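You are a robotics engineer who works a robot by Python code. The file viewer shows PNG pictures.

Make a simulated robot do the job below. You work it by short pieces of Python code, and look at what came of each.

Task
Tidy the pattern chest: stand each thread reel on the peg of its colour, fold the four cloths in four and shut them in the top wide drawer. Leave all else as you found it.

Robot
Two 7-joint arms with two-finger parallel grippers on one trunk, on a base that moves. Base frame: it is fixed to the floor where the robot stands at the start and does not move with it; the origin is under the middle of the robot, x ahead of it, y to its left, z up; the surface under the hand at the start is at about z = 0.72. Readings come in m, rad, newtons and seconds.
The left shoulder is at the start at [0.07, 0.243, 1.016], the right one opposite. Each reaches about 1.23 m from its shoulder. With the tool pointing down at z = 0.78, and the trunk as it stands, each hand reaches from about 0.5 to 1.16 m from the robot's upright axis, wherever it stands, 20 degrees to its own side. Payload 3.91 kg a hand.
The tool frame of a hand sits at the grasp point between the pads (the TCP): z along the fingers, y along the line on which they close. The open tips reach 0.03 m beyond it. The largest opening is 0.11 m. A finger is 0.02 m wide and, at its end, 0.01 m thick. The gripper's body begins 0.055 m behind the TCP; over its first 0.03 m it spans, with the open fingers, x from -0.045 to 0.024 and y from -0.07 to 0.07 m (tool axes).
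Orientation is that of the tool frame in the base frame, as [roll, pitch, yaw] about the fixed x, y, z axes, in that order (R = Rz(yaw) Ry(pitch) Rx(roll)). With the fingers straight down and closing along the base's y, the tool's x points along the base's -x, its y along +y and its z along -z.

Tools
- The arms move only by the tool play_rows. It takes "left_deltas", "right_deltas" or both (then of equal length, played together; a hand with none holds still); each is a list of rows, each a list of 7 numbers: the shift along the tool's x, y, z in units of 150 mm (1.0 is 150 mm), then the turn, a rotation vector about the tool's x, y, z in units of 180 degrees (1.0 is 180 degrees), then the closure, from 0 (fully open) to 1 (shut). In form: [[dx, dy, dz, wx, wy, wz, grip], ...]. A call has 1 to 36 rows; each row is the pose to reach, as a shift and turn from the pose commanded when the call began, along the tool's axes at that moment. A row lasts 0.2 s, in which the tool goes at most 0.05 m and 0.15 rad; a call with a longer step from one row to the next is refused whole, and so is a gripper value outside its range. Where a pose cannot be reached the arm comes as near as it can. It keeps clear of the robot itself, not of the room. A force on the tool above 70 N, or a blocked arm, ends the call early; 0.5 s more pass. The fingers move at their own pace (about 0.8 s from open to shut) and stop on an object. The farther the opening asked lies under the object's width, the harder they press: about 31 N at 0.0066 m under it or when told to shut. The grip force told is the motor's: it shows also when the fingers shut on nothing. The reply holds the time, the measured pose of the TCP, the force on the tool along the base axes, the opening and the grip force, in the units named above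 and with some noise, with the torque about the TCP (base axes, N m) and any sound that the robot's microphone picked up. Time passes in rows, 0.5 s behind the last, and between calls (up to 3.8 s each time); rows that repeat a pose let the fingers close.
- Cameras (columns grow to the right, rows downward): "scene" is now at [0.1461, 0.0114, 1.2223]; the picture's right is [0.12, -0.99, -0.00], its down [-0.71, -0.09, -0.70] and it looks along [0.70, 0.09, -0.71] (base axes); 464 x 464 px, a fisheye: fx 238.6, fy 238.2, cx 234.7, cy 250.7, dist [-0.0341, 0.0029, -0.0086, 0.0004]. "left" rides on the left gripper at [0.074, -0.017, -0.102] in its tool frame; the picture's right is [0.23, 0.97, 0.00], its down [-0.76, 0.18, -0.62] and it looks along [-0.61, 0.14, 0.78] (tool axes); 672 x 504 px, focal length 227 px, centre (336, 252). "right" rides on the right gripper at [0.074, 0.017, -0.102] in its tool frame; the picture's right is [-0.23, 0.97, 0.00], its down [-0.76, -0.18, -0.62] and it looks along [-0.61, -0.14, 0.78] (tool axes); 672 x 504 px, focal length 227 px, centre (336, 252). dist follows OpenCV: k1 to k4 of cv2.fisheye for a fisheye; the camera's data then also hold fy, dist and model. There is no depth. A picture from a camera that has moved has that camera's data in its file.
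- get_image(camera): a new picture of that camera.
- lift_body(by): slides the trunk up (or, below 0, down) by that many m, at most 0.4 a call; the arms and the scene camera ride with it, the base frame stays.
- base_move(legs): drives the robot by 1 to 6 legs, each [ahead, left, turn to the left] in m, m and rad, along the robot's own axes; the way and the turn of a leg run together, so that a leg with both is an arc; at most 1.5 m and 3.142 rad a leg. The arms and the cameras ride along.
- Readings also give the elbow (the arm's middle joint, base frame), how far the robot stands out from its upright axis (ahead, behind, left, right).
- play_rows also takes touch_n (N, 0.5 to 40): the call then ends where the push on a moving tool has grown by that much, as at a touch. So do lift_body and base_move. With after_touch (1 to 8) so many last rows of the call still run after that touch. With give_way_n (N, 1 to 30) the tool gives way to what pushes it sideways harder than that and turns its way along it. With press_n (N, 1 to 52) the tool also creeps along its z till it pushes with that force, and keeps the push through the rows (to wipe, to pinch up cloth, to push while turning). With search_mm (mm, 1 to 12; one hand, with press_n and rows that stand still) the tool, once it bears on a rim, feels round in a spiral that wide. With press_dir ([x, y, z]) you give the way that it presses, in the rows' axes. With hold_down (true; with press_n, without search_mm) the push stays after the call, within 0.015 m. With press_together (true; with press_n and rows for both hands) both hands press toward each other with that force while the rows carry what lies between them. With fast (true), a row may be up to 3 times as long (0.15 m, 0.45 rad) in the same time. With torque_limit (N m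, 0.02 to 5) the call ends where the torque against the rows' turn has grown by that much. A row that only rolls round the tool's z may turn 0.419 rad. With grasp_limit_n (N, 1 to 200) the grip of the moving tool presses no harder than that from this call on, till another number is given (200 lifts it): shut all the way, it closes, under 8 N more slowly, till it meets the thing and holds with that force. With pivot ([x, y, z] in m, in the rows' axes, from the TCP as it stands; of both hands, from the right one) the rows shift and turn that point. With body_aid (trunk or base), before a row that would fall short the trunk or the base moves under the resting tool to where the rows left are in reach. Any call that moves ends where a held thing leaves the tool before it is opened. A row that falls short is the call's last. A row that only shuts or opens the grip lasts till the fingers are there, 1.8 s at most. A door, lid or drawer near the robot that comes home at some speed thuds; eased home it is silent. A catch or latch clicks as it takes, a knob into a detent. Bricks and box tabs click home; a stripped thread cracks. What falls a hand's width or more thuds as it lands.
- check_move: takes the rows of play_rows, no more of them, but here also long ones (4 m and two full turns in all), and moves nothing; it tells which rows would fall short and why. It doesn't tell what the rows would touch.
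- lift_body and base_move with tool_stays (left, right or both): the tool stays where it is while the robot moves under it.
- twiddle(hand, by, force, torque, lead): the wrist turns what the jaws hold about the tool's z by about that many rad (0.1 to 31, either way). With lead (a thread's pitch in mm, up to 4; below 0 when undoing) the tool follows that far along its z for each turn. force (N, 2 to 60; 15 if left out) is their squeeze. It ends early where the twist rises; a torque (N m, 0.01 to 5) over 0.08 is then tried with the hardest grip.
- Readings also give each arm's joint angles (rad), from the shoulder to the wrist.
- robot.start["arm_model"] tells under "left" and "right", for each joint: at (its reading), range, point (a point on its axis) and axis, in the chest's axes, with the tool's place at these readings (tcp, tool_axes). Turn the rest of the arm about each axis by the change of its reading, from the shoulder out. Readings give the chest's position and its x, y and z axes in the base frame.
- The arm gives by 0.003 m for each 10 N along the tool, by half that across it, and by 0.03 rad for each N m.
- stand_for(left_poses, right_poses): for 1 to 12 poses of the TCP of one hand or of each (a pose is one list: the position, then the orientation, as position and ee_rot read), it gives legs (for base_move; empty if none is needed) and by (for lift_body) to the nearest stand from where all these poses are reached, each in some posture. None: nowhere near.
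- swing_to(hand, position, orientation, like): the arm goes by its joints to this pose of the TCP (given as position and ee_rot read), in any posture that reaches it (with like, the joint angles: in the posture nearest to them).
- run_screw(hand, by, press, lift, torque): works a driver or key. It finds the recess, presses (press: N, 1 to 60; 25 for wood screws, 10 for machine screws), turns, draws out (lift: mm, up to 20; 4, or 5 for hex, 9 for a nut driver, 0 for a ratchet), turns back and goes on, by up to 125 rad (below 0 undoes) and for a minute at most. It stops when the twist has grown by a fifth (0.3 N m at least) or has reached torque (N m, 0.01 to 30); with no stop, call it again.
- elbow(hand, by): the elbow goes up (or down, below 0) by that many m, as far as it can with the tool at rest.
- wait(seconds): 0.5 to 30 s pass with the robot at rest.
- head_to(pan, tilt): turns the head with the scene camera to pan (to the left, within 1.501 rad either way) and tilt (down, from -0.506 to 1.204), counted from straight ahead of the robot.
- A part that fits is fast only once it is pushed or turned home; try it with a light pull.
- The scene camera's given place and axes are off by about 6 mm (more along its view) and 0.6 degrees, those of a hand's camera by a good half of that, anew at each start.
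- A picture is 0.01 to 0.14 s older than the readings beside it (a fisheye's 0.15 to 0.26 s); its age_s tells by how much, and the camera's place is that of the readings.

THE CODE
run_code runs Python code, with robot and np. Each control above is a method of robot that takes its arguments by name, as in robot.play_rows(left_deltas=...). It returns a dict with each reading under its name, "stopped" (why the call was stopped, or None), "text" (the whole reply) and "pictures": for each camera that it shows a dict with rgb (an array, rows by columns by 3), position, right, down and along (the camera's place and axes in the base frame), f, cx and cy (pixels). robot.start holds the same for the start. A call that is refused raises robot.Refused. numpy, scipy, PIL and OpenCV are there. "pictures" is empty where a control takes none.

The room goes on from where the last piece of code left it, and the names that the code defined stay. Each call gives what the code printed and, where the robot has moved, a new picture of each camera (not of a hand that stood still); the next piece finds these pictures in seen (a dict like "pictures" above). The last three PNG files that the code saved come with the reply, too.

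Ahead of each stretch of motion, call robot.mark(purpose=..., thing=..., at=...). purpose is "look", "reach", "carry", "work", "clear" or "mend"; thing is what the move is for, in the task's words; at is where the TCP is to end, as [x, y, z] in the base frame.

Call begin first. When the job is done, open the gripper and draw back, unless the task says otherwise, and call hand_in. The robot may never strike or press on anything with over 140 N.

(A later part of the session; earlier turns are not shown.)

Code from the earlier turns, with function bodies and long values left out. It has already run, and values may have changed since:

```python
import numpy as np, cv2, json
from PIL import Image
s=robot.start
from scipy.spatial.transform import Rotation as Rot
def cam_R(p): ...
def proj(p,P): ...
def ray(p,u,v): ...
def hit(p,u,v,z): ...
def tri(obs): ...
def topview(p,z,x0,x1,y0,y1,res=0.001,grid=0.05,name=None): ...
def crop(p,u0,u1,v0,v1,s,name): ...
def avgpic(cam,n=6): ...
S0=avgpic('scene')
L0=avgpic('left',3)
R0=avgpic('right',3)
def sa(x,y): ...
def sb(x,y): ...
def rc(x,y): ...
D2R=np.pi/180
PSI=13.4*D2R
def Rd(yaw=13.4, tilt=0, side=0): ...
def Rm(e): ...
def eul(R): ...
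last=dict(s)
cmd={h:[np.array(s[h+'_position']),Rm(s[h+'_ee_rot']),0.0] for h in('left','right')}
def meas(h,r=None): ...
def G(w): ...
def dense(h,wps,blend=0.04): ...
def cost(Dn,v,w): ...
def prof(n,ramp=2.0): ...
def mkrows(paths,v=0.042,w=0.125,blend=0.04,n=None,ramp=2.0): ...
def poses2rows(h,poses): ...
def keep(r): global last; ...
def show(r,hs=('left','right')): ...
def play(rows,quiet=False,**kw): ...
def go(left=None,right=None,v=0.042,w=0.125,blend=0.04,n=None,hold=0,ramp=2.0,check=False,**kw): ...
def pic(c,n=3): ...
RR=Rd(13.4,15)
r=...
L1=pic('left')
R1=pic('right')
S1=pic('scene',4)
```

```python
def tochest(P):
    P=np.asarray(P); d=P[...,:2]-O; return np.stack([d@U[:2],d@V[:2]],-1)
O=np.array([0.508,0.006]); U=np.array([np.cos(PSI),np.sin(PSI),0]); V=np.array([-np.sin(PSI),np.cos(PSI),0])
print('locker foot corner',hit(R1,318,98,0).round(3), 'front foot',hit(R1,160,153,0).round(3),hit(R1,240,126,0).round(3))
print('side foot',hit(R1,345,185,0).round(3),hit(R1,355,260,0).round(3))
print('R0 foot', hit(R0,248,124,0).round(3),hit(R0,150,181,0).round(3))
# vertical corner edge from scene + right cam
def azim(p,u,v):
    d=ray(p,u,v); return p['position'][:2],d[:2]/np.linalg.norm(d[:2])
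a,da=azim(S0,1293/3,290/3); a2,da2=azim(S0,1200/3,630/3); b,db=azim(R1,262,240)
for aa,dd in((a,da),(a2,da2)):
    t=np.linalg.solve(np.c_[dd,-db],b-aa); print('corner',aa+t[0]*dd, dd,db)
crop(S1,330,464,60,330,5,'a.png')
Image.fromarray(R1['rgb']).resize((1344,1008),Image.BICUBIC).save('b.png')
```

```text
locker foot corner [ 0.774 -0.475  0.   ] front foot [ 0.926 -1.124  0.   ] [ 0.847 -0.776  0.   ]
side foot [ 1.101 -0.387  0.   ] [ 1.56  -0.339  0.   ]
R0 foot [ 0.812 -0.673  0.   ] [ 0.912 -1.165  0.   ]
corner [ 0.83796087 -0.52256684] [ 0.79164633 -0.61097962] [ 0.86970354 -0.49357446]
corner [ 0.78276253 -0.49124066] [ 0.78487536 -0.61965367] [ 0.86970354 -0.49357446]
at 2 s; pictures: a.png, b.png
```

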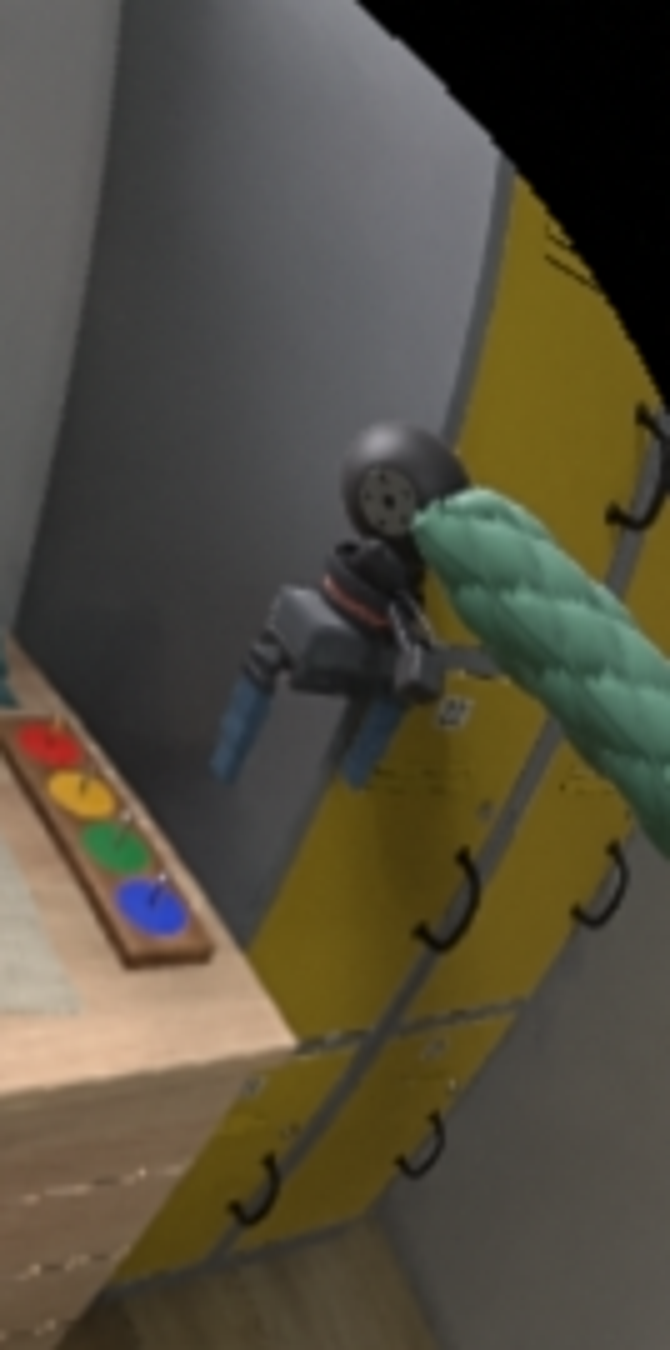

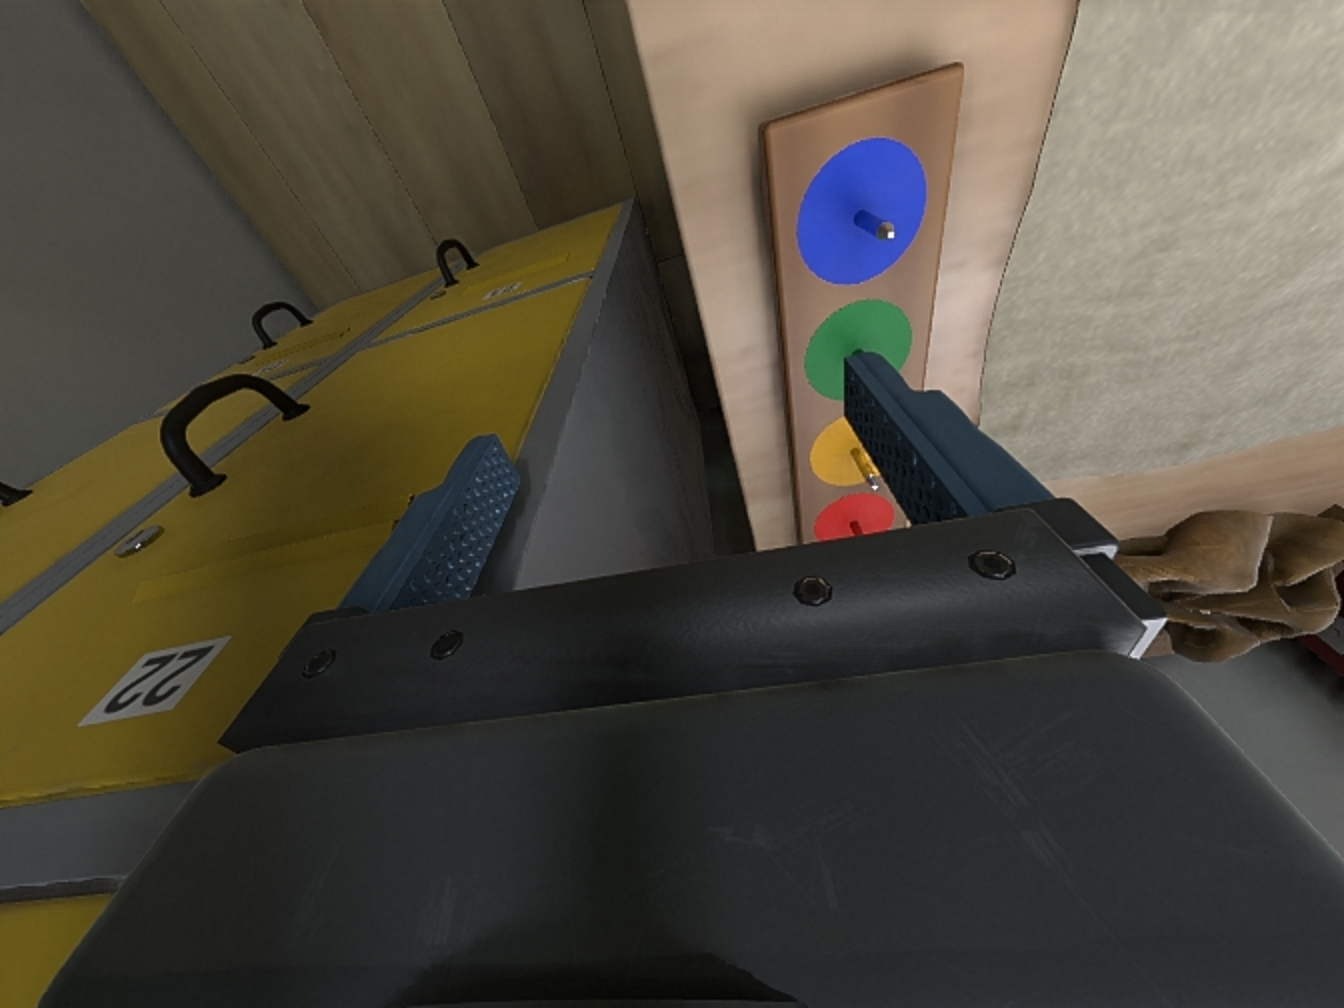

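```python
AM=s['arm_model']
def C(u,v,z): return np.r_[O+u*U[:2]+v*V[:2],z]
def toC(P):
    P=np.asarray(P,float); return np.concatenate([tochest(P),P[...,2:3]],-1)
def chestT(r=None):
    r=r or last; return np.array(r['chest position']),np.array(r['chest axes']).T
def fk(h,q,T=None):
    m=AM[h]; cp,cR=T or chestT(); R=cR.copy(); t=cp.copy(); pts=[]; axs=[]
    for i in range(7):
        a=np.array(m['axis'][i]); a/=np.linalg.norm(a); p=np.array(m['point'][i])
        pts.append(R@p+t); axs.append(R@a)
        Ri=Rot.from_rotvec(a*(q[i]-m['at'][i])).as_matrix()
        t=t+R@(p-Ri@p); R=R@Ri
    return R@np.array(m['tcp'])+t,R@np.array(m['tool_axes']).T,np.array(pts),np.array(axs)
for h in cmd:
    p,R,pts,_=fk(h,last[h+'_joint angles']); print(h,(p-meas(h)[0]).round(4),Rot.from_matrix(R@meas(h)[1].T).as_rotvec().round(3),pts[3].round(3),last[h+'_elbow'])
def ik(h,q,p,R,T=None,it=12):
    q=np.array(q,float); rg=np.array(AM[h]['range'])
    for _ in range(it):
        pp,RR_,pts,axs=fk(h,q,T)
        e=np.r_[p-pp,0.3*Rot.from_matrix(R@RR_.T).as_rotvec()]
        if np.linalg.norm(e)<3e-4: break
        J=np.vstack([np.cross(axs,pp-pts).T,0.3*axs.T])
        q=np.clip(q+J.T@np.linalg.solve(J@J.T+1e-4*np.eye(6),e),rg[:,0],rg[:,1])
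    return q
ZT=0.722
OBS={'locker':([0.145,-1.3,0],[0.7,-0.528,2]),'lockhandles':([0.09,-1.3,0],[0.2,-0.72,2]),'wall':([0.59,-2,0],[1,2,3]),'cab':([0.405,0.0,0.7],[0.6,0.42,1.06]),
     'chest':([0,-0.455,0],[0.6,0.455,ZT]),'pegs':([0.07,-0.425,0.7],[0.36,-0.33,0.79]),'sill':([0.5,-0.5,1.22],[0.7,1.2,1.35]),'rwall':([-2,-2,0],[1,-1.22,3])}
def boxpts(lo,hi,n=(3,5,3)):
    return np.stack(np.meshgrid(*[np.linspace(a,b,k) for a,b,k in zip(lo,hi,n)],indexing='ij'),-1).reshape(-1,3)
def handpts(h,g):
    w=0.055*(1-g); sg=-1 if h=='left' else 1
    body=np.vstack([boxpts([-0.045,-0.07,-0.085],[0.024,0.07,-0.055],(4,8,2)),boxpts([-0.048,-0.07,-0.125],[0.035,0.07,-0.085],(4,8,2)),boxpts([0.05,sg*0.017-0.025,-0.135],[0.1,sg*0.017+0.025,-0.085],(3,3,3))])
    fing=np.vstack([boxpts([-0.01,w,-0.055],[0.01,w+0.012,0.03],(2,2,5)),boxpts([-0.01,-w-0.012,-0.055],[0.01,-w,0.03],(2,2,5))])
    return body,fing
def dbox(P,b):
    lo,hi=np.array(b[0]),np.array(b[1]); d=np.maximum(lo-P,P-hi)
    return np.linalg.norm(np.maximum(d,0),axis=1)+np.minimum(d.max(1),0)
def clear(rows,thr=0.04):
    res={}; hb={}
    n=len(list(rows.values())[0])
    for h in ('left','right'):
        q=np.array(last[h+'_joint angles']); p0,R0_,g0=cmd[h]; hb[h]=[]
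        for i in range(n):
            row=rows[h][i] if h in rows else np.r_[np.zeros(6),g0]
            p=p0+R0_@row[:3]*0.15; R=R0_@Rot.from_rotvec(row[3:6]*np.pi).as_matrix()
            q=ik(h,q,p,R); _,_,pts,_=fk(h,q)
            body,fing=handpts(h,row[6]); body=body@R.T+p; fing=fing@R.T+p
            parts={'body':(body,0),'fing':(fing,0),'wrist':(np.linspace(pts[5],p-R[:,2]*0.12,4),0.045),'fore':(np.linspace(pts[3],pts[5],14),0.048),'upper':(np.linspace(pts[1],pts[3],10),0.07)}
            hb[h].append(parts)
            if h not in rows: continue
            for k,(P,rad) in parts.items():
                Pc=toC(P)
                for o,b in OBS.items():
                    d=dbox(Pc,b).min()-rad
                    if d<res.get((h,k,o),(9,))[0]: res[(h,k,o)]=(round(float(d),3),i)
        if h in rows: print('  ',h,'end q',q.round(2),'elbow',pts[3].round(3))
    for i in range(n):
        for k1,(P1,r1) in hb['left'][i].items():
            for k2,(P2,r2) in hb['right'][i].items():
                d=np.linalg.norm(P1[:,None]-P2[None],axis=2).min()-r1-r2
                if d<res.get(('L-R',k1,k2),(9,))[0]: res[('L-R',k1,k2)]=(round(float(d),3),i)
    print('  close:',{k:v for k,v in res.items() if v[0]<thr})
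def chk(left=None,right=None,v=0.042,w=0.125,blend=0.04,n=None,thr=0.04):
    paths={h:wp for h,wp in(('left',left),('right',right)) if wp is not None}
    rows=mkrows(paths,v,w,blend,n)
    r=robot.check_move(**{h+'_deltas':q.tolist() for h,q in rows.items()}); print(len(list(rows.values())[0]),'rows:',r['text'])
    clear(rows,thr)
print(toC(meas('right')[0]),toC(meas('left')[0]))
print('cab corners',toC(hit(L1,340,252,ZT)),toC(hit(L0,346,251,ZT)),toC(hit(S0,698/3,598/3,ZT)))
print('yel',tri([(L0,330,100),(L1,336,155)]),'grn',tri([(L0,154,219),(L1,193,226)]),'corner',tri([(L0,279,143),(L1,293,168)]))
cmd['left'][2]=G(0.091)
chk(left=[([0.68,0.446,0.822],RR,G(0.075))],right=[(C(0.05,-0.46,0.865),),(C(-0.06,-0.50,0.87),Rd(25,5)),(C(-0.07,-0.57,0.87),Rd(35,5))])
```

```text
left [-0.0074 -0.0013  0.0073] [ 0.001 -0.011  0.   ] [0.29  0.733 0.947] [0.29, 0.734, 0.947]
right [-0.0079 -0.0006  0.0074] [ 0.001 -0.009 -0.001] [ 0.327 -0.718  0.967] [0.327, -0.717, 0.968]
[ 0.12943226 -0.47461668  0.8607    ] [0.3099454  0.38967949 0.8294    ]
cab corners [0.412535  0.3976197 0.722    ] [0.41307129 0.39921083 0.722     ] [0.41279801 0.01219356 0.722     ]
yel (array([0.69308373, 0.44777867, 0.76714523]), [[-0.0, 0.3], [0.0, -0.2]]) grn (array([0.78781159, 0.34396112, 0.76483312]), [[0.6, -0.0], [-0.4, 0.0]]) corner (array([0.7318976 , 0.41656532, 0.71864651]), [[0.6, 0.2], [-0.4, -0.2]])
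9 rows: every row is in reach
   left end q [ 1.14  1.28 -1.09  2.07  1.28 -1.54  0.99] elbow [0.247 0.75  0.952]
   right end q [ 1.26  1.58 -1.17  2.08  1.62 -1.56 -0.1 ] elbow [ 0.106 -0.784  1.019]
  close: {('right', 'body', 'locker'): (-0.016, 0), ('right', 'fing', 'locker'): (0.016, 0), ('right', 'wrist', 'locker'): (0.017, 0), ('right', 'fore', 'locker'): (0.015, 0)}
at 2 s; pictures: scene
```

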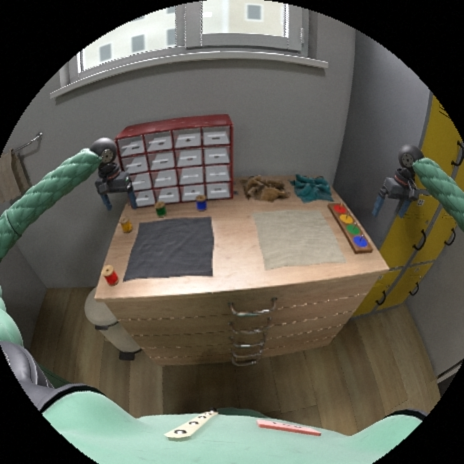

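```python
robot.mark(purpose="reach",thing="yellow thread reel (right hand drawn clear of the locker)",at=[0.68,0.447,0.81])
r=go(left=[([0.678,0.4445,0.812],RR,G(0.07))],right=[(C(0.05,-0.455,0.865),),(C(-0.06,-0.50,0.87),Rd(25,5)),(C(-0.07,-0.57,0.87),Rd(35,5))],v=0.035)
L2=pic('left'); R2=pic('right')
```

```text
t 4.7 stopped: None
  left [0.6758 0.4444 0.814 ] err [-2.2 -0.1  2. ] rot err [ 0.22 -0.08  0.04] F [0.6, 0.4, 0.0] open 0.071 gf 0.1
  right [ 0.5715 -0.5639  0.8736] err [-0.5  0.8  3.6] rot err [-0.31  0.29  0.21] F [0.2, 0.0, -0.1] open 0.1101 gf 0.0
  > left joints allow a turn about the tool's z of: [4.014, -1.92]
  > right joints allow a turn about the tool's z of: [2.967, -2.793]
  > stops so far: 1, the hardest at 94 N
at 5 s; pictures: scene, right, left
```

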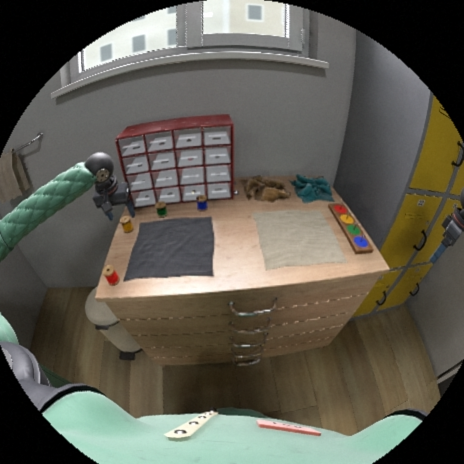

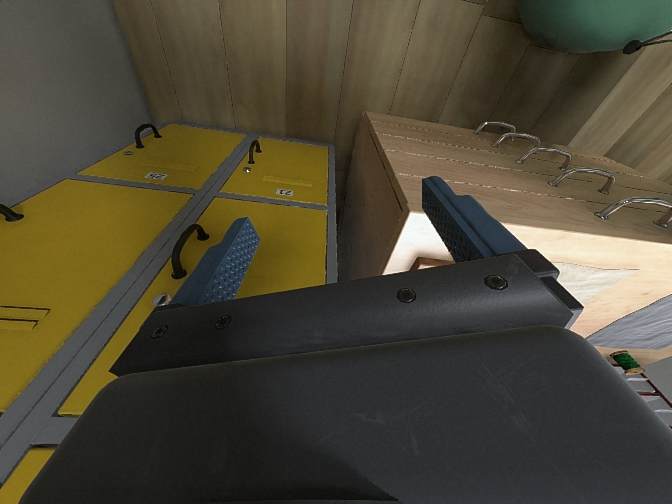

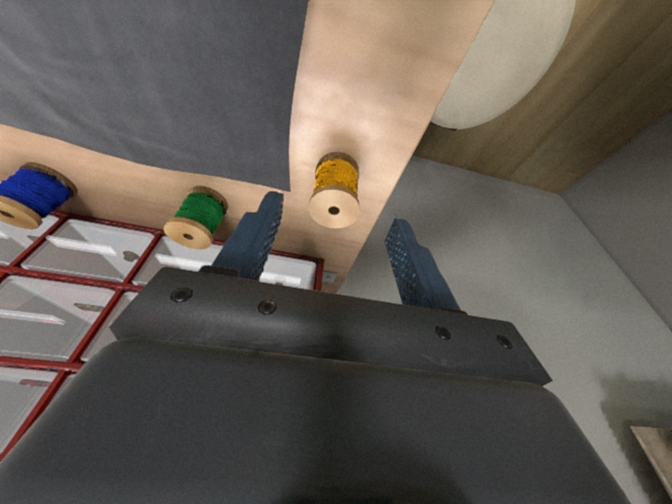

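```python
def hole(p,u,v,r=9):
    u0,v0=int(round(u)),int(round(v)); g=p['rgb'][v0-r:v0+r+1,u0-r:u0+r+1].astype(float).mean(2)
    bg=np.percentile(g,75); lo=np.percentile(g,3)
    wgt=np.clip((bg-0.2*(bg-lo)-g)/(0.4*(bg-lo)),0,1)
    n,lab=cv2.connectedComponents((wgt>0).astype(np.uint8)); k=lab[r,r] if lab[r,r]>0 else np.bincount(lab[lab>0]).argmax()
    wgt=wgt*(lab==k); yy,xx=np.mgrid[-r:r+1,-r:r+1]
    return (p,u0+(wgt*xx).sum()/wgt.sum(),v0+(wgt*yy).sum()/wgt.sum())
oy=[hole(L0,330,100,14),hole(L1,336,155,10),hole(L2,334,210,9)]
og=[hole(L0,154,219,10),hole(L1,193,226,8),hole(L2,188,237,7)]
ob=[hole(L1,29,232,7),hole(L2,6,213,5)]
for o in (oy,og,ob): print([np.round(x[1:],1) for x in o],tri(o))
print('corner',tri([(L0,279,143),(L1,293,168),(L2,290,190.5)]))
print(hit(*ob[0],0.767),hit(*ob[1],0.767))
print(L2['position'],L2['tool'][0])
crop(L2,240,430,130,300,6,'a.png')
```

```text
[array([329.5, 100. ]), array([335.7, 154.6]), array([333.4, 210.2])] (array([0.69287038, 0.44733569, 0.7684789 ]), [[-0.4, -0.2], [-0.2, 0.4], [0.5, -0.2]])
[array([154. , 218.6]), array([193.1, 226.2]), array([187.4, 236.1])] (array([0.78508219, 0.34607186, 0.76813874]), [[-0.1, 0.0], [-0.1, 0.2], [0.2, -0.2]])
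[array([ 28.9, 231.5]), array([  6. , 213.9])] (array([0.83212884, 0.2058162 , 0.76864763]), [[-0.1, -0.0], [0.2, 0.0]])
corner (array([0.73097938, 0.41678962, 0.7215695 ]), [[0.2, -0.0], [-0.5, 0.2], [0.4, -0.2]])
[0.8341778  0.20352483 0.767     ] [0.8353404  0.20313247 0.767     ]
[0.5847 0.4038 0.8939] [0.6758 0.4444 0.814 ]
at 5 s; pictures: a.png
```

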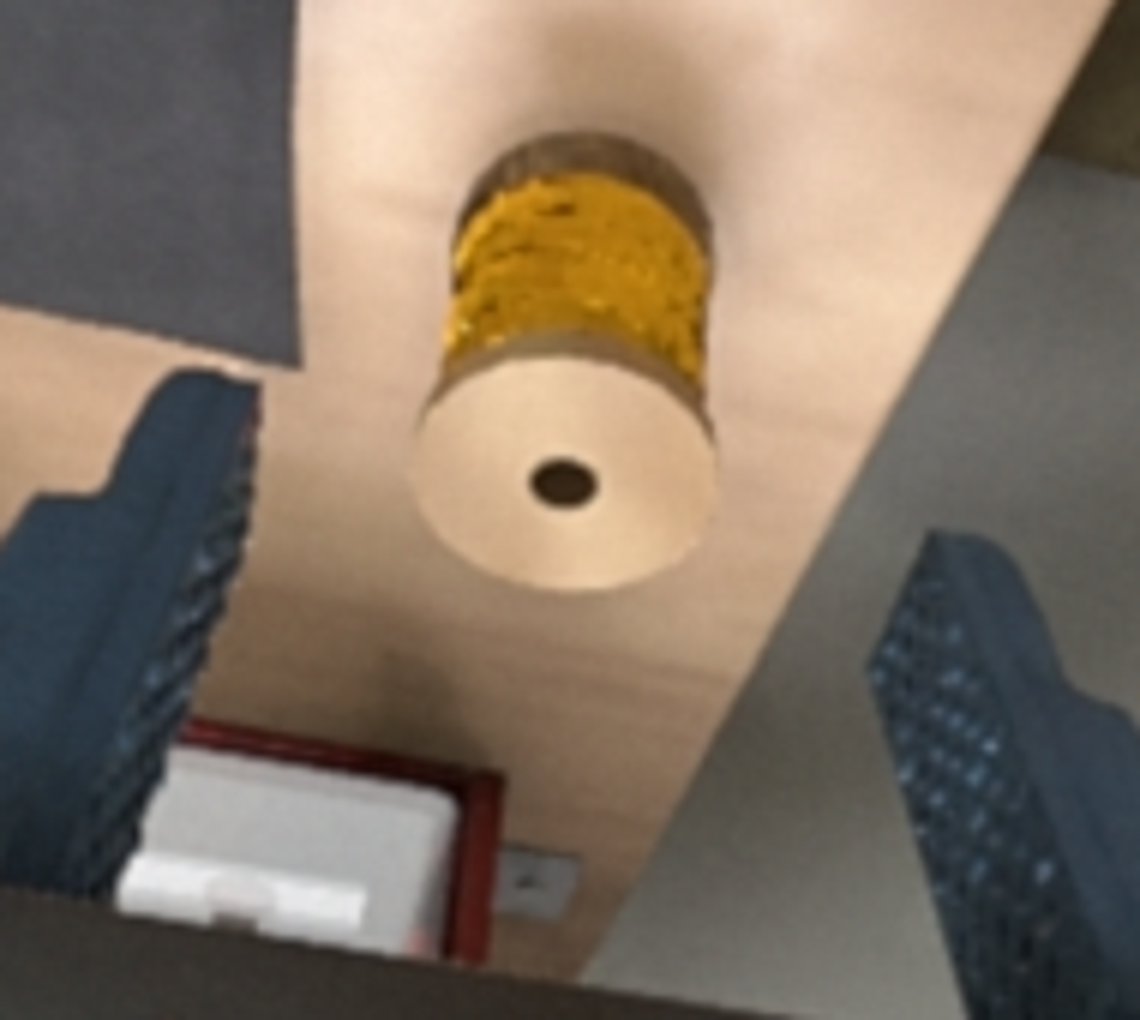

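```python
def tool2px(p,Pt): 
    t,R=p['tool']; return proj(p,np.asarray(Pt)@R.T+t)
def px2tool(p,u,v,z=0.03):
    t,R=p['tool']; o=R.T@(p['position']-t); d=R.T@ray(p,u,v); return o+d*(z-o[2])/d[2]
for (x,y) in [(258,383),(932,533),(868,665)]:
    print(px2tool(L2,240+(x+.5)/6-.5,130+(y+.5)/6-.5).round(4))
print(last['left_opening'])
for (x,y) in [(251,186),(423,224),(410,246)]: print(px2tool(L0,x,y).round(4))
for (x,y) in [(422,179),(423,207),(247,217),(260,240)]: print('R',px2tool(R0,x,y).round(4))
print('flange',np.linalg.norm(hit(L2,240+414/6,130+470/6,0.7685)-hit(L2,240+718/6,130+475/6,0.7685)),'hole',np.linalg.norm(hit(L2,240+530/6,130+482/6,0.7685)-hit(L2,240+598/6,130+484/6,0.7685)))
crop(L0,200,460,160,290,5,'a.png'); crop(R0,200,460,160,290,5,'b.png')
```

```text
[ 0.0087 -0.0368  0.03  ]
[0.0079 0.0377 0.03  ]
[-0.0107  0.0372  0.03  ]
0.071
[ 0.0093 -0.056   0.03  ]
[0.0083 0.0578 0.03  ]
[-0.011   0.0571  0.03  ]
R [0.0144 0.0556 0.03  ]
R [-0.0045  0.0562  0.03  ]
R [ 0.0145 -0.0569  0.03  ]
R [-0.0047 -0.0566  0.03  ]
flange 0.037375945447490844 hole 0.008427030407314056
at 5 s; pictures: a.png, b.png
```

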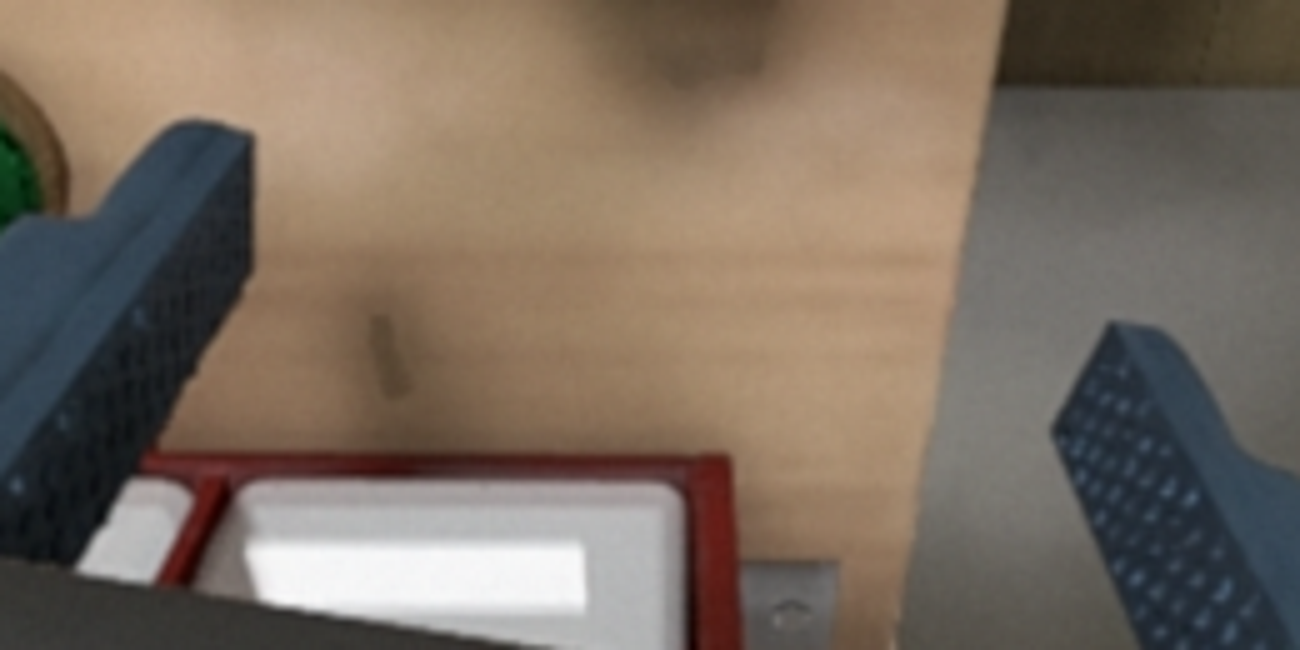

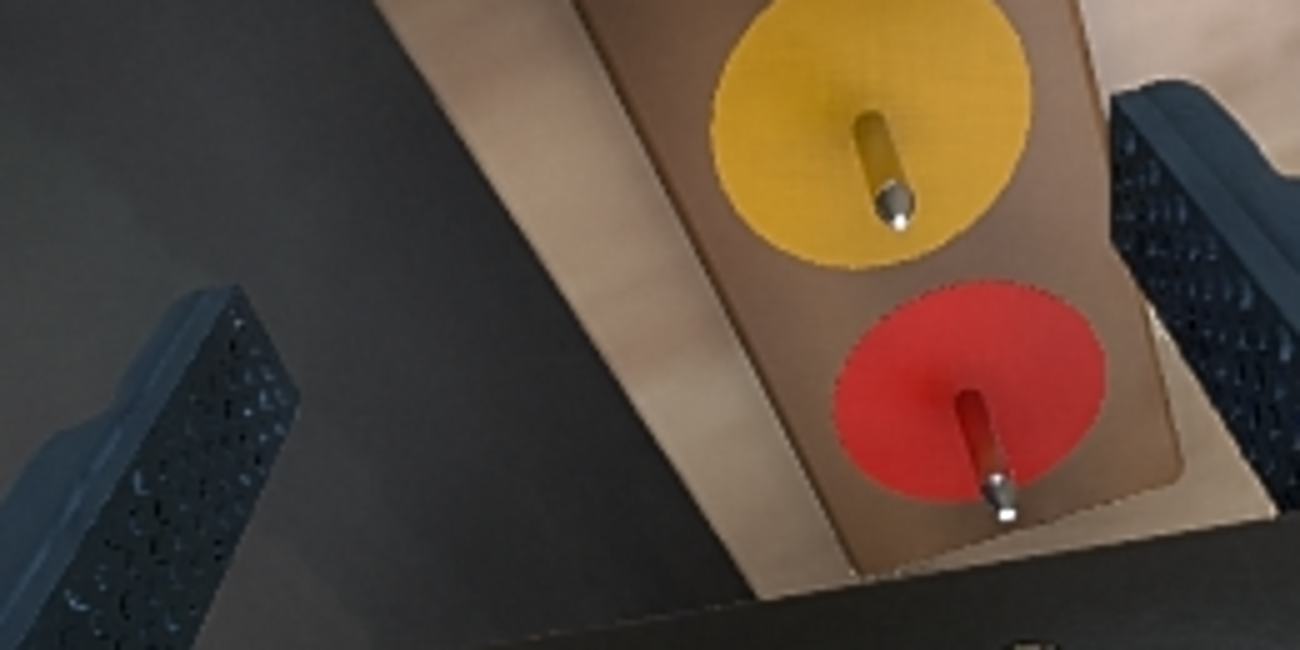

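```python
CORR={'left':np.array([0.001,-0.0006,0.0]),'right':np.array([-0.005,0.0003,-0.001])}
def fix(p,c):
    if c in CORR and not p.get('fixed'):
        p['position']=p['position']+p['tool'][1]@CORR[c]; p['fixed']=True
    return p
for p in (L0,L1,L2): fix(p,'left')
for p in (R0,R1,R2): fix(p,'right')
_pic=pic
def pic(c,n=3): return fix(_pic(c,n),c)
def disc(p,col,u,v):
    im=p['rgb'].astype(float); ref=np.median(im[v-3:v+4,u-3:u+4].reshape(-1,3),0)
    ch=im/(im.sum(2,keepdims=True)+1); m=(np.linalg.norm(ch-ref/ref.sum(),axis=2)<0.09).astype(np.uint8)
    n,lab=cv2.connectedComponents(m); m=(lab==lab[v,u]).astype(np.uint8)
    return m
oyt=[(R0,200+899/5,160+220/5),(R1,875/2,485/2)]
print('yellow tip',tri(oyt),'base',tri([rc(416,735),(R1,858/2,453/2)]))
print('green base',tri([rc(304,412),(R1,858/2,351/2)]),'red base',tri([rc(496,958),(R1,854/2,525/2)]))
for o in (oy,og,ob): print(tri(o)[0].round(4))
for n,o in dict(red=rc(524,1049),yel=rc(440,817),grn=rc(308,455),blue=(R1,888/2,233/2)).items(): print(n,[hit(*o,z).round(4) for z in (0.77,0.775)])
for n,o in dict(red=rc(496,958),yel=rc(416,735),grn=rc(304,412),blue=(R1,862/2,217/2)).items(): print(n,[hit(*o,z).round(4) for z in (0.732,)])
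```

```text
yellow tip (array([ 0.82292022, -0.31906654,  0.77427253]), [[0.2, -0.6], [-0.2, 0.3]]) base (array([ 0.81883485, -0.32002138,  0.7488338 ]), [[-0.3, 0.8], [0.3, -0.5]])
green base (array([ 0.7624918 , -0.33031238,  0.74163448]), [[-0.1, 0.4], [0.1, -0.2]]) red base (array([ 0.87905199, -0.30820952,  0.74507123]), [[-0.3, 0.8], [0.3, -0.5]])
[0.6919 0.4466 0.7683]
[0.7843 0.3453 0.7679]
[0.8314 0.205  0.7684]
red [array([ 0.8853, -0.3072,  0.77  ]), array([ 0.8807, -0.3081,  0.775 ])]
yel [array([ 0.8255, -0.319 ,  0.77  ]), array([ 0.8228, -0.3194,  0.775 ])]
grn [array([ 0.7647, -0.331 ,  0.77  ]), array([ 0.7641, -0.3311,  0.775 ])]
blue [array([ 0.706 , -0.3411,  0.77  ]), array([ 0.705 , -0.3433,  0.775 ])]
red [array([ 0.8881, -0.3061,  0.732 ])]
yel [array([ 0.8254, -0.3184,  0.732 ])]
grn [array([ 0.7632, -0.3301,  0.732 ])]
blue [array([ 0.7068, -0.3379,  0.732 ])]
at 5 s; pictures: none, as the robot has not moved
```

```python
def sync(h):
    cmd[h][0]=meas(h)[0]
sync('left'); sync('right')
ax=np.array([0.6919,0.4466,0.7555]); tg=ax-0.003*U
robot.mark(purpose="reach",thing="yellow thread reel",at=tg.round(4).tolist())
rows=mkrows({'left':[(tg,RR,G(0.06))]},v=0.02)
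q=rows['left']; cl=q[-1].copy(); cl[6]=G(0.025)
rows['left']=np.vstack([q,q[-1],cl])
r=play(rows,grasp_limit_n=25)
L3=pic('left')
crop(L3,230,440,130,320,5,'a.png')
```

```text
t 7.1 stopped: None
  left [0.6895 0.4468 0.7556] err [0.5 0.9 0.1] rot err [0.09 0.01 0.24] F [-0.2, 0.2, 1.1] open 0.0371 gf 24.0
  > left joints allow a turn about the tool's z of: [4.014, -1.92]
  > stops so far: 1, the hardest at 94 N
at 7 s; pictures: scene, left, a.png
```

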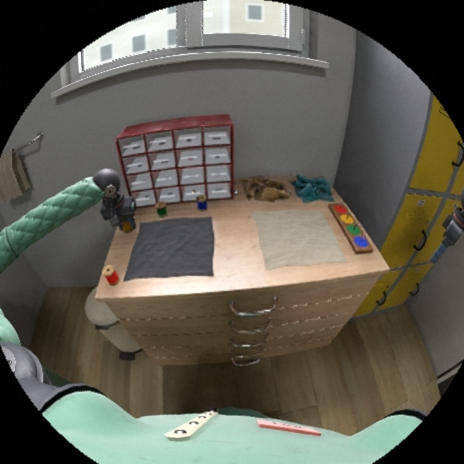

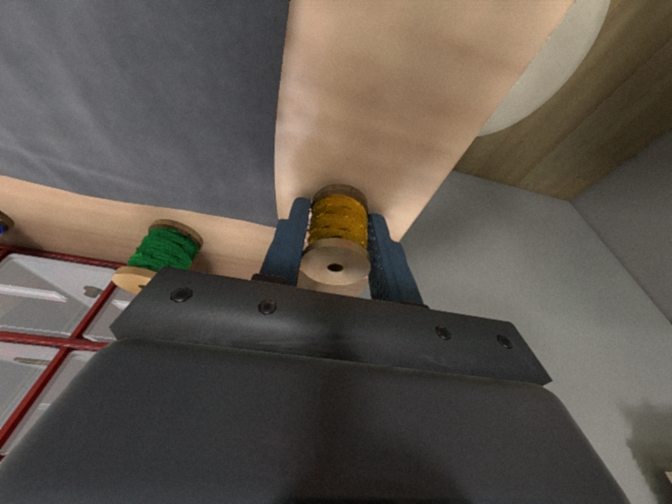

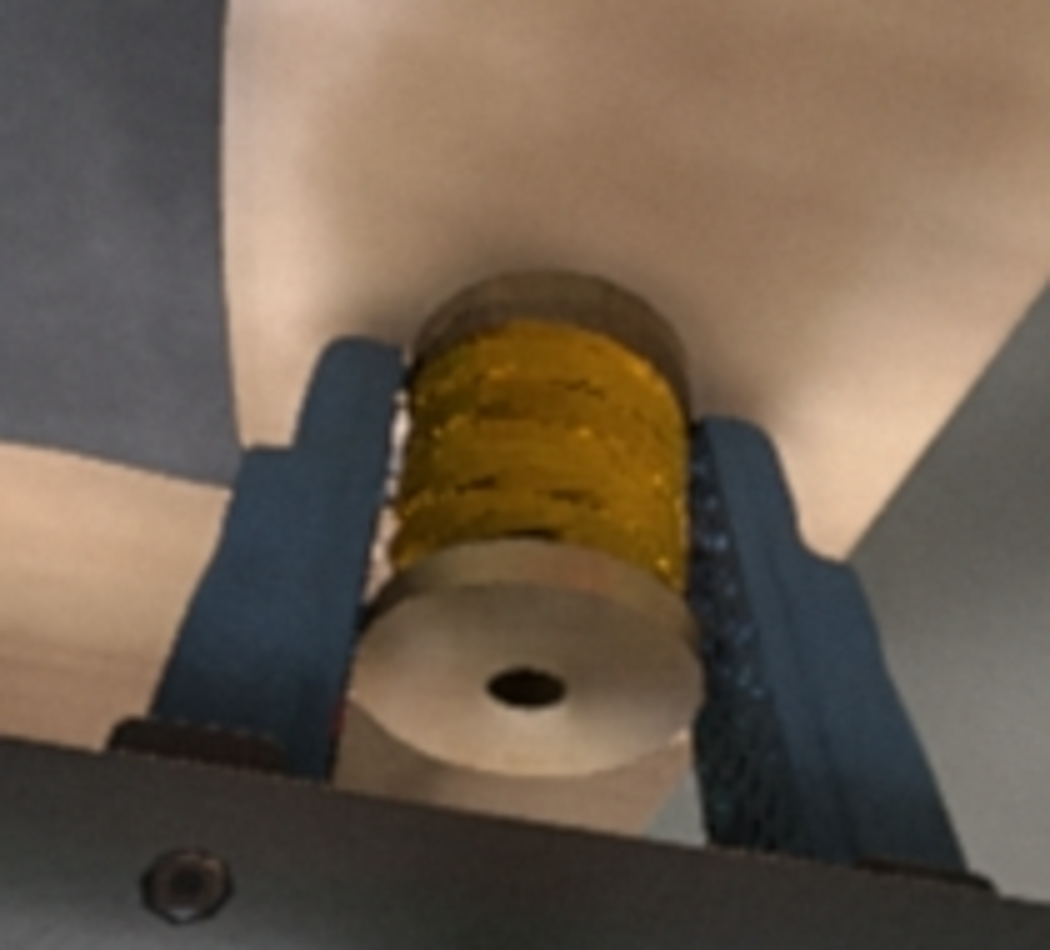

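```python
hy=hole(L3,335,267,10); print(hy[1:],hit(*hy,0.7682), 'tcp',L3['tool'][0])
PEG={'yellow':np.array([0.824,-0.319])}
wp=[([0.685,0.44,0.85],),([0.74,0.0,0.87],),([0.80,-0.265,0.858],)]
chk(left=wp+[([0.821,-0.32,0.843],),([0.821,-0.32,0.77],)])
robot.mark(purpose="carry",thing="yellow thread reel to the yellow peg",at=[0.821,-0.32,0.769])
r=go(left=wp,blend=0.05)
L4=pic('left')
Image.fromarray(L4['rgb'][40:330,200:520]).resize((1280,1160),Image.BICUBIC).save('a.png')
```

```text
(np.float64(335.99615118721584), np.float64(264.3251149990694)) [0.68972631 0.44634558 0.7682    ] tcp [0.6895 0.4468 0.7556]
24 rows: every row is in reach
   left end q [ 1.34 -0.14 -1.36  1.16  1.   -1.67  1.46] elbow [0.584 0.129 0.902]
  close: {('left', 'body', 'pegs'): (0.027, 23), ('left', 'fing', 'chest'): (0.012, 0), ('left', 'fing', 'pegs'): (-0.044, 23)}
t 12.2 stopped: None
  left [ 0.8043 -0.2644  0.8572] err [ 4.3  0.6 -0.8] rot err [0.2  0.04 0.27] F [0.2, 0.0, 0.2] open 0.0371 gf 24.0
  > left joints allow a turn about the tool's z of: [4.538, -1.571]
  > stops so far: 1, the hardest at 94 N
at 12 s; pictures: scene, left, a.png
```

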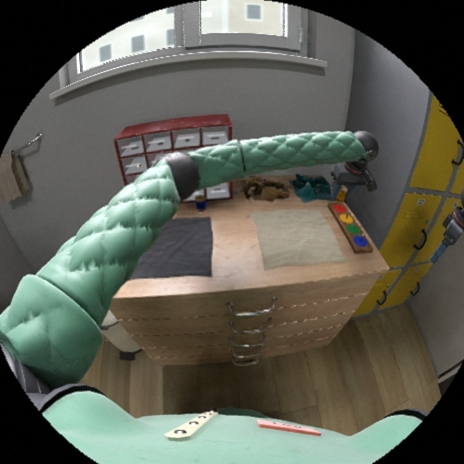

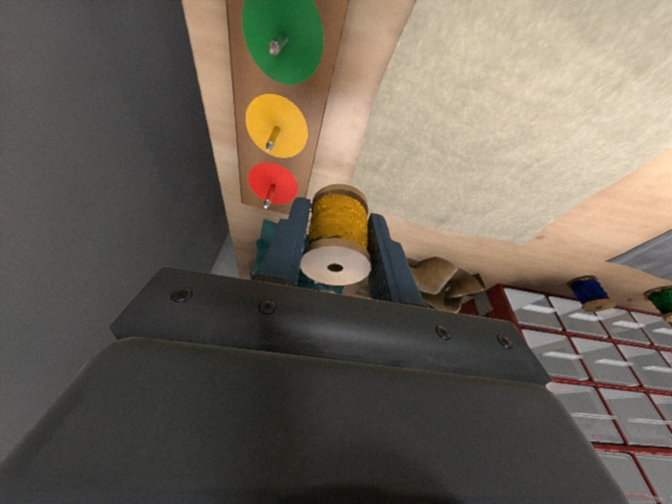

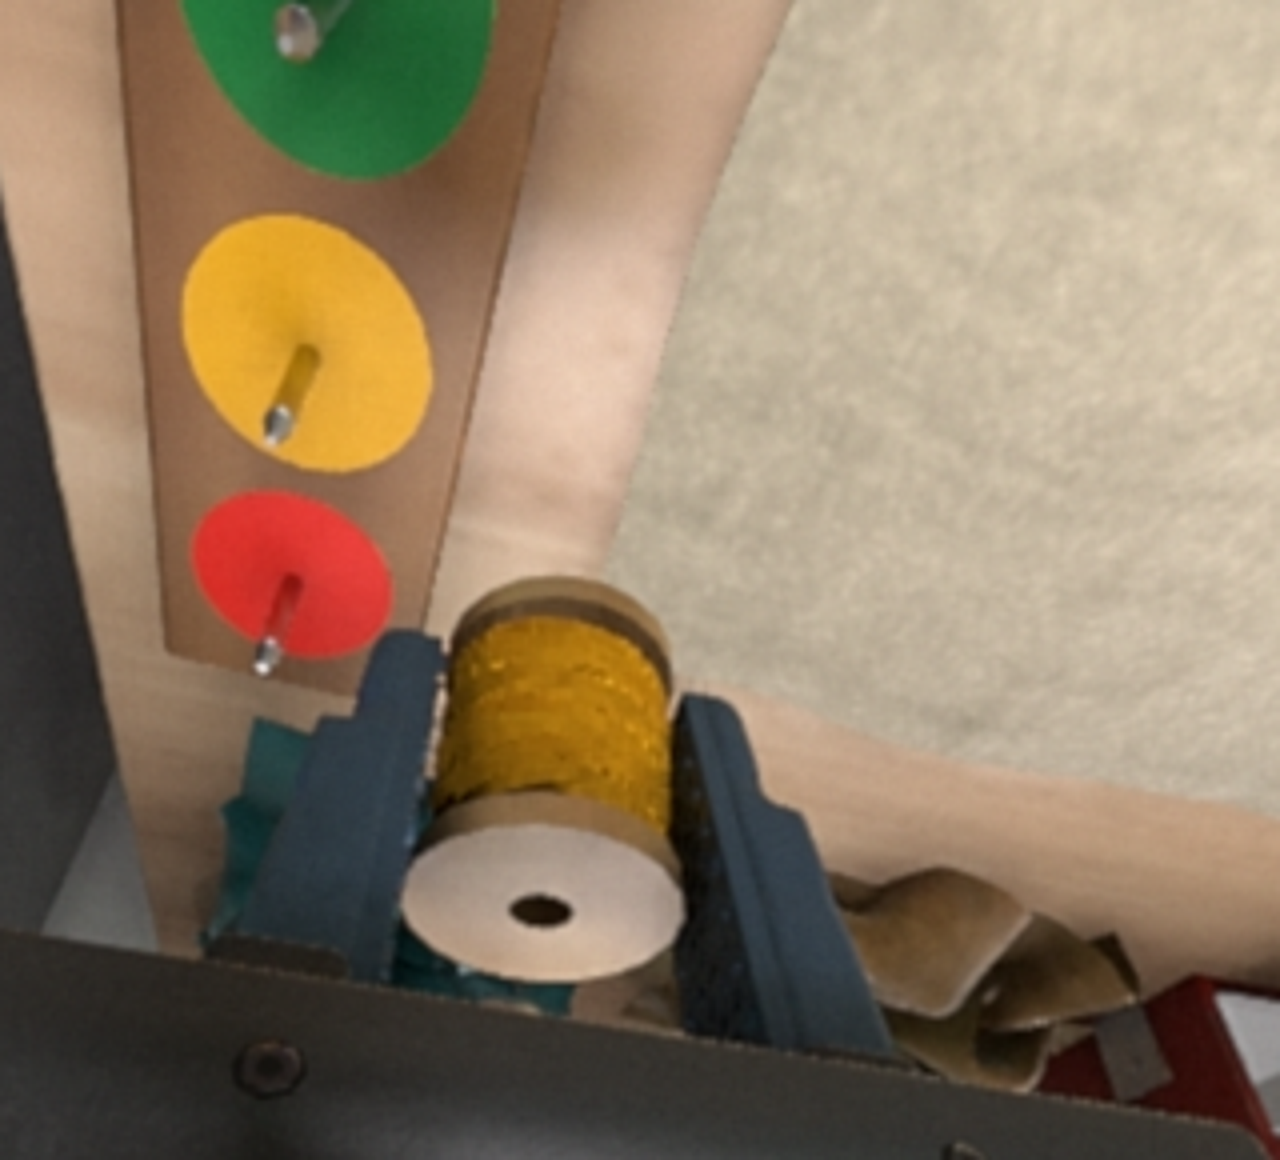

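```python
def cp(p,u0,v0,sc,x,y): return (p,u0+(x+.5)/sc-.5,v0+(y+.5)/sc-.5)
hy=hole(L4,335,267,7); print(hy[1:])
top=hit(L3,hy[1],hy[2],0.7682); print('top at grasp',top)
t3,R3=L3['tool']
print('top in tool',R3.T@(top-t3),'bottom',R3.T@(top-[0,0,0.0475]-t3))
tipY=cp(L4,200,40,4,273,438); tipR=cp(L4,200,40,4,262,668); tipG=cp(L4,200,40,4,291,46)
bY=cp(L4,200,40,4,308,353); bR=cp(L4,200,40,4,291,583)
for n,o in dict(tipY=tipY,tipR=tipR,tipG=tipG).items(): print(n,[hit(*o,z).round(4) for z in (0.77,0.775)])
for n,o in dict(bY=bY,bR=bR).items(): print(n,[hit(*o,z).round(4) for z in (0.73,0.735)])
print(tri([tipY]+oyt),tri([tipR,rc(524,1049)]),tri([tipG,rc(308,455)]))
def circfit(p,u,v,z,tol=0.09):
    m=disc(p,None,u,v) if tol==0.09 else None
    cs,_=cv2.findContours(m,cv2.RETR_EXTERNAL,cv2.CHAIN_APPROX_NONE); c=max(cs,key=len)[:,0]
    P=np.array([hit(p,a,b,z)[:2] for a,b in c]); k=np.ones(len(P),bool)
    for _ in range(6):
        A=np.c_[2*P[k],np.ones(k.sum())]; x=np.linalg.lstsq(A,(P[k]**2).sum(1),rcond=None)[0]; rad=np.sqrt(x[2]+x[0]**2+x[1]**2)
        e=np.linalg.norm(P-x[:2],axis=1)-rad; k=np.abs(e)<max(0.0007,2*np.median(np.abs(e)))
    return x[:2].round(4),round(rad,4),k.mean().round(2)
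for z in (0.73,0.735): print(z,circfit(L4,290,125,z),circfit(L4,285,183,z),circfit(L4,300,45,z),'R',circfit(R0,390,180,z),circfit(R0,405,232,z),circfit(R0,365,100,z),circfit(R1,445,90,z))
```

```text
(np.float64(334.8497097566421), np.float64(267.31047108729626))
top at grasp [0.69265698 0.44710004 0.7682    ]
top in tool [-0.00629535 -0.00043334 -0.0113577 ] bottom [ 0.00600776 -0.00050641  0.03452125]
tipY [array([ 0.8242, -0.3207,  0.77  ]), array([ 0.8208, -0.3203,  0.775 ])]
tipR [array([ 0.8855, -0.3097,  0.77  ]), array([ 0.8803, -0.3096,  0.775 ])]
tipG [array([ 0.7642, -0.3316,  0.77  ]), array([ 0.7626, -0.3309,  0.775 ])]
bY [array([ 0.8272, -0.3217,  0.73  ]), array([ 0.8245, -0.3213,  0.735 ])]
bR [array([ 0.8911, -0.3102,  0.73  ]), array([ 0.8867, -0.3101,  0.735 ])]
(array([ 0.82141201, -0.31981371,  0.77572141]), [[0.2, 1.5], [-0.8, -1.3], [-0.1, 0.1]]) (array([ 0.87253479, -0.30945864,  0.78310781]), [[-0.2, 0.5], [-0.1, -0.5]]) (array([ 0.76427751, -0.3312721 ,  0.77080777]), [[0.2, 0.9], [-0.5, -0.6]])
0.73 (array([ 0.828 , -0.3217]), np.float64(0.0279), np.float64(0.85)) (array([ 0.89  , -0.3101]), np.float64(0.0263), np.float64(0.91)) (array([ 0.7656, -0.3331]), np.float64(0.026), np.float64(0.76)) R (array([ 0.8275, -0.3189]), np.float64(0.0279), np.float64(0.99)) (array([ 0.8899, -0.3064]), np.float64(0.0267), np.float64(0.86)) (array([ 0.7651, -0.3309]), np.float64(0.0266), np.float64(1.0)) (array([ 0.7069, -0.3383]), np.float64(0.0263), np.float64(1.0))
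0.735 (array([ 0.8252, -0.3214]), np.float64(0.0272), np.float64(0.86)) (array([ 0.8857, -0.31  ]), np.float64(0.0256), np.float64(0.91)) (array([ 0.7643, -0.3324]), np.float64(0.0253), np.float64(0.76)) R (array([ 0.8254, -0.3193]), np.float64(0.0272), np.float64(0.99)) (array([ 0.8861, -0.3071]), np.float64(0.026), np.float64(0.86)) (array([ 0.7646, -0.3309]), np.float64(0.0259), np.float64(1.0)) (array([ 0.706 , -0.3401]), np.float64(0.0257), np.float64(1.0))
at 12 s; pictures: none, as the robot has not moved
```

```python
def sync(h):
    cmd[h][0],cmd[h][1]=meas(h)
sync('left')
BOT=np.array([0.006,-0.0005,0.0345])
tg=np.array([0.8242,-0.3208,0.803])-RR@BOT
r=go(left=[(tg,RR)],v=0.03)
L5=pic('left')
crop(L5,260,420,20,290,5,'a.png')
print(proj(L5,[[0.8242,-0.3208,0.771],[0.8855,-0.3097,0.771],[0.7642,-0.3316,0.771]]))
```

```text
t 13.7 stopped: None
  left [ 0.8208 -0.3201  0.8387] err [-0.2  0.9  0.8] rot err [ 0.22 -0.08  0.27] F [0.4, 0.2, 0.5] open 0.0371 gf 24.2
  > left joints allow a turn about the tool's z of: [4.538, -1.571]
  > stops so far: 1, the hardest at 94 N
[[339.87257341 177.70919145]
 [321.21900439 230.41100772]
 [372.40574053  86.14071253]]
at 14 s; pictures: scene, left, a.png
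```

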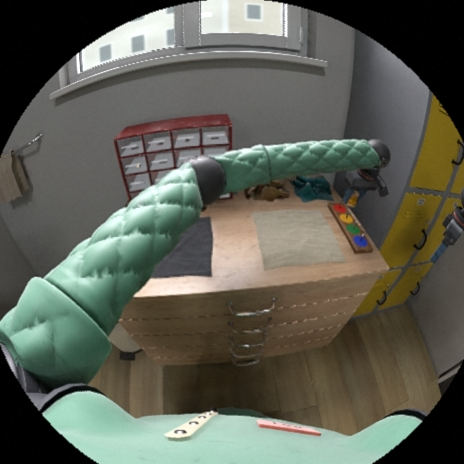

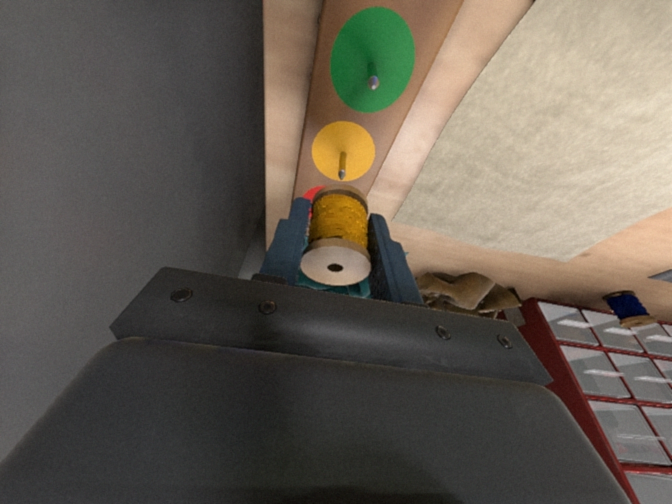

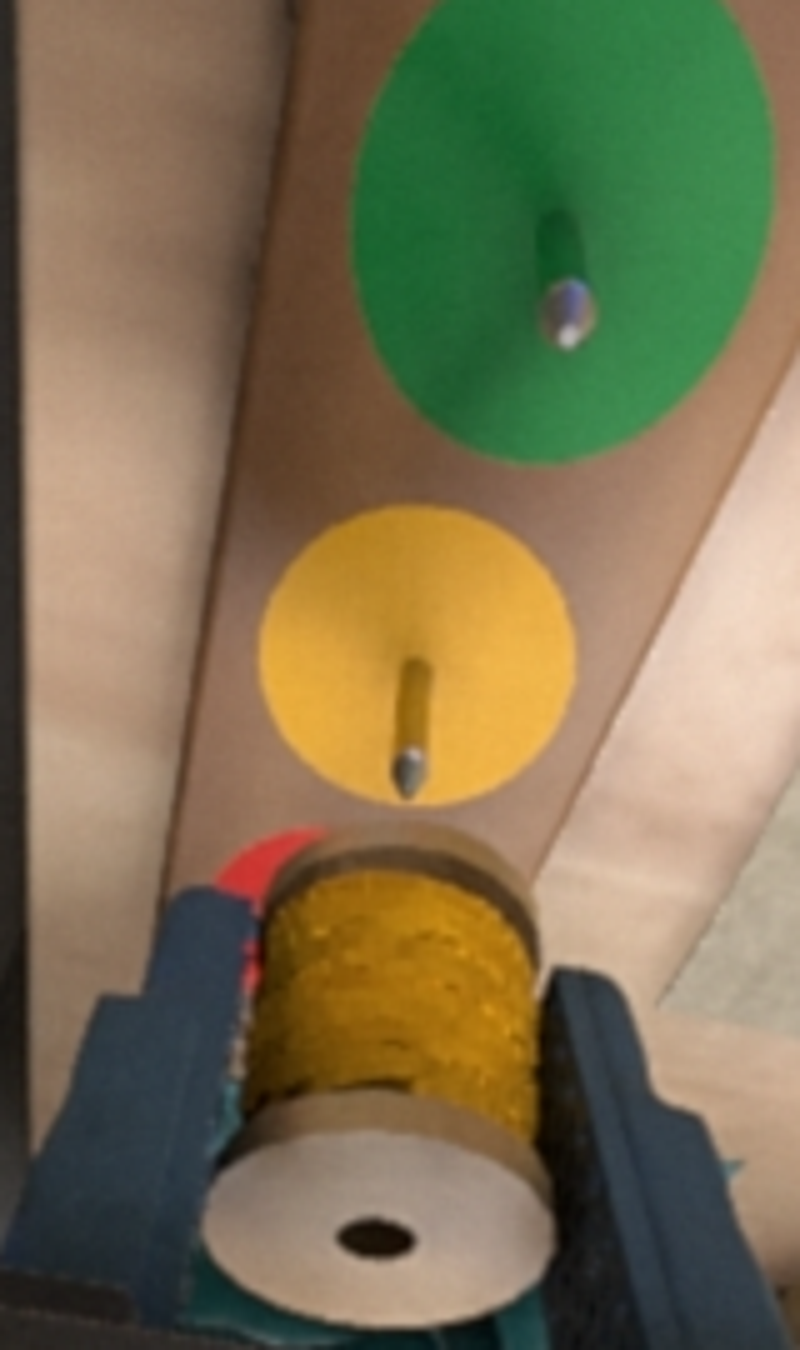

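```python
tY=cp(L5,260,20,5,407,792); tG=cp(L5,260,20,5,567,338)
print(tri([tY,tipY]),tri([tG,tipG]))
for z in (0.77,0.772): print(hit(*tY,z).round(4),hit(*tG,z).round(4))
for z in (0.733,0.737): print(z,circfit(L5,360,145,z),circfit(L5,395,55,z),circfit(L4,290,125,z))
t5,R5=L5['tool']; print('bore now',t5+R5@BOT, hole(L5,335,267,7)[1:])
```

```text
(array([ 0.82218984, -0.32055441,  0.77338972]), [[0.3, -0.3], [-0.2, 0.3]]) (array([ 0.76381439, -0.33130536,  0.77226425]), [[0.4, -0.7], [-0.2, 0.7]])
[ 0.8247 -0.3197  0.77  ] [ 0.7647 -0.3308  0.77  ]
[ 0.8234 -0.3202  0.772 ] [ 0.7642 -0.3313  0.772 ]
0.733 (array([ 0.7909, -0.3188]), np.float64(0.0501), np.float64(0.76)) (array([ 0.7648, -0.3305]), np.float64(0.0262), np.float64(1.0)) (array([ 0.8263, -0.3215]), np.float64(0.0275), np.float64(0.86))
0.737 (array([ 0.7895, -0.3197]), np.float64(0.049), np.float64(0.76)) (array([ 0.764 , -0.3312]), np.float64(0.0256), np.float64(1.0)) (array([ 0.8241, -0.3212]), np.float64(0.0269), np.float64(0.86))
bore now [ 0.82400916 -0.31970977  0.80382811] (np.float64(334.8314213818672), np.float64(267.31387895665586))
at 14 s; pictures: none, as the robot has not moved
```

```python
def lower(xy,zb=0.732,touch=6,BOTv=None):
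    BOTv=BOT if BOTv is None else BOTv
    sync('left'); Rc=cmd['left'][1]; o=Rc@BOTv
    r=go(left=[(np.r_[xy,0.785]-o,),(np.r_[xy,zb]-o,)],v=0.006,blend=0.005,ramp=1,touch_n=touch)
    t,R=meas('left'); print('reel bottom',(t+R@BOTv).round(4)); return r
r=lower([0.823,-0.3204])
```

```text
t 17.2 stopped: stopped in row 13 (left hand): the force on the tool changed by as much as was asked; the commanded pose now lies on the row's line, as far along as the tool got
  left [ 0.8197 -0.3216  0.7754] err [0. 0. 0.] rot err [-0.11 -0.03 -0.03] F [0.0, 0.1, -0.1] open 0.0371 gf 23.5
  > left joints allow a turn about the tool's z of: [4.538, -1.745]
  > stops so far: 1, the hardest at 94 N
  > stopped in row 13 (left hand): the force on the tool changed by as much as was asked; the commanded pose now lies on the row's line, as far along as the tool got
reel bottom [ 0.8229 -0.3213  0.7405]
at 17 s; pictures: scene, left
```

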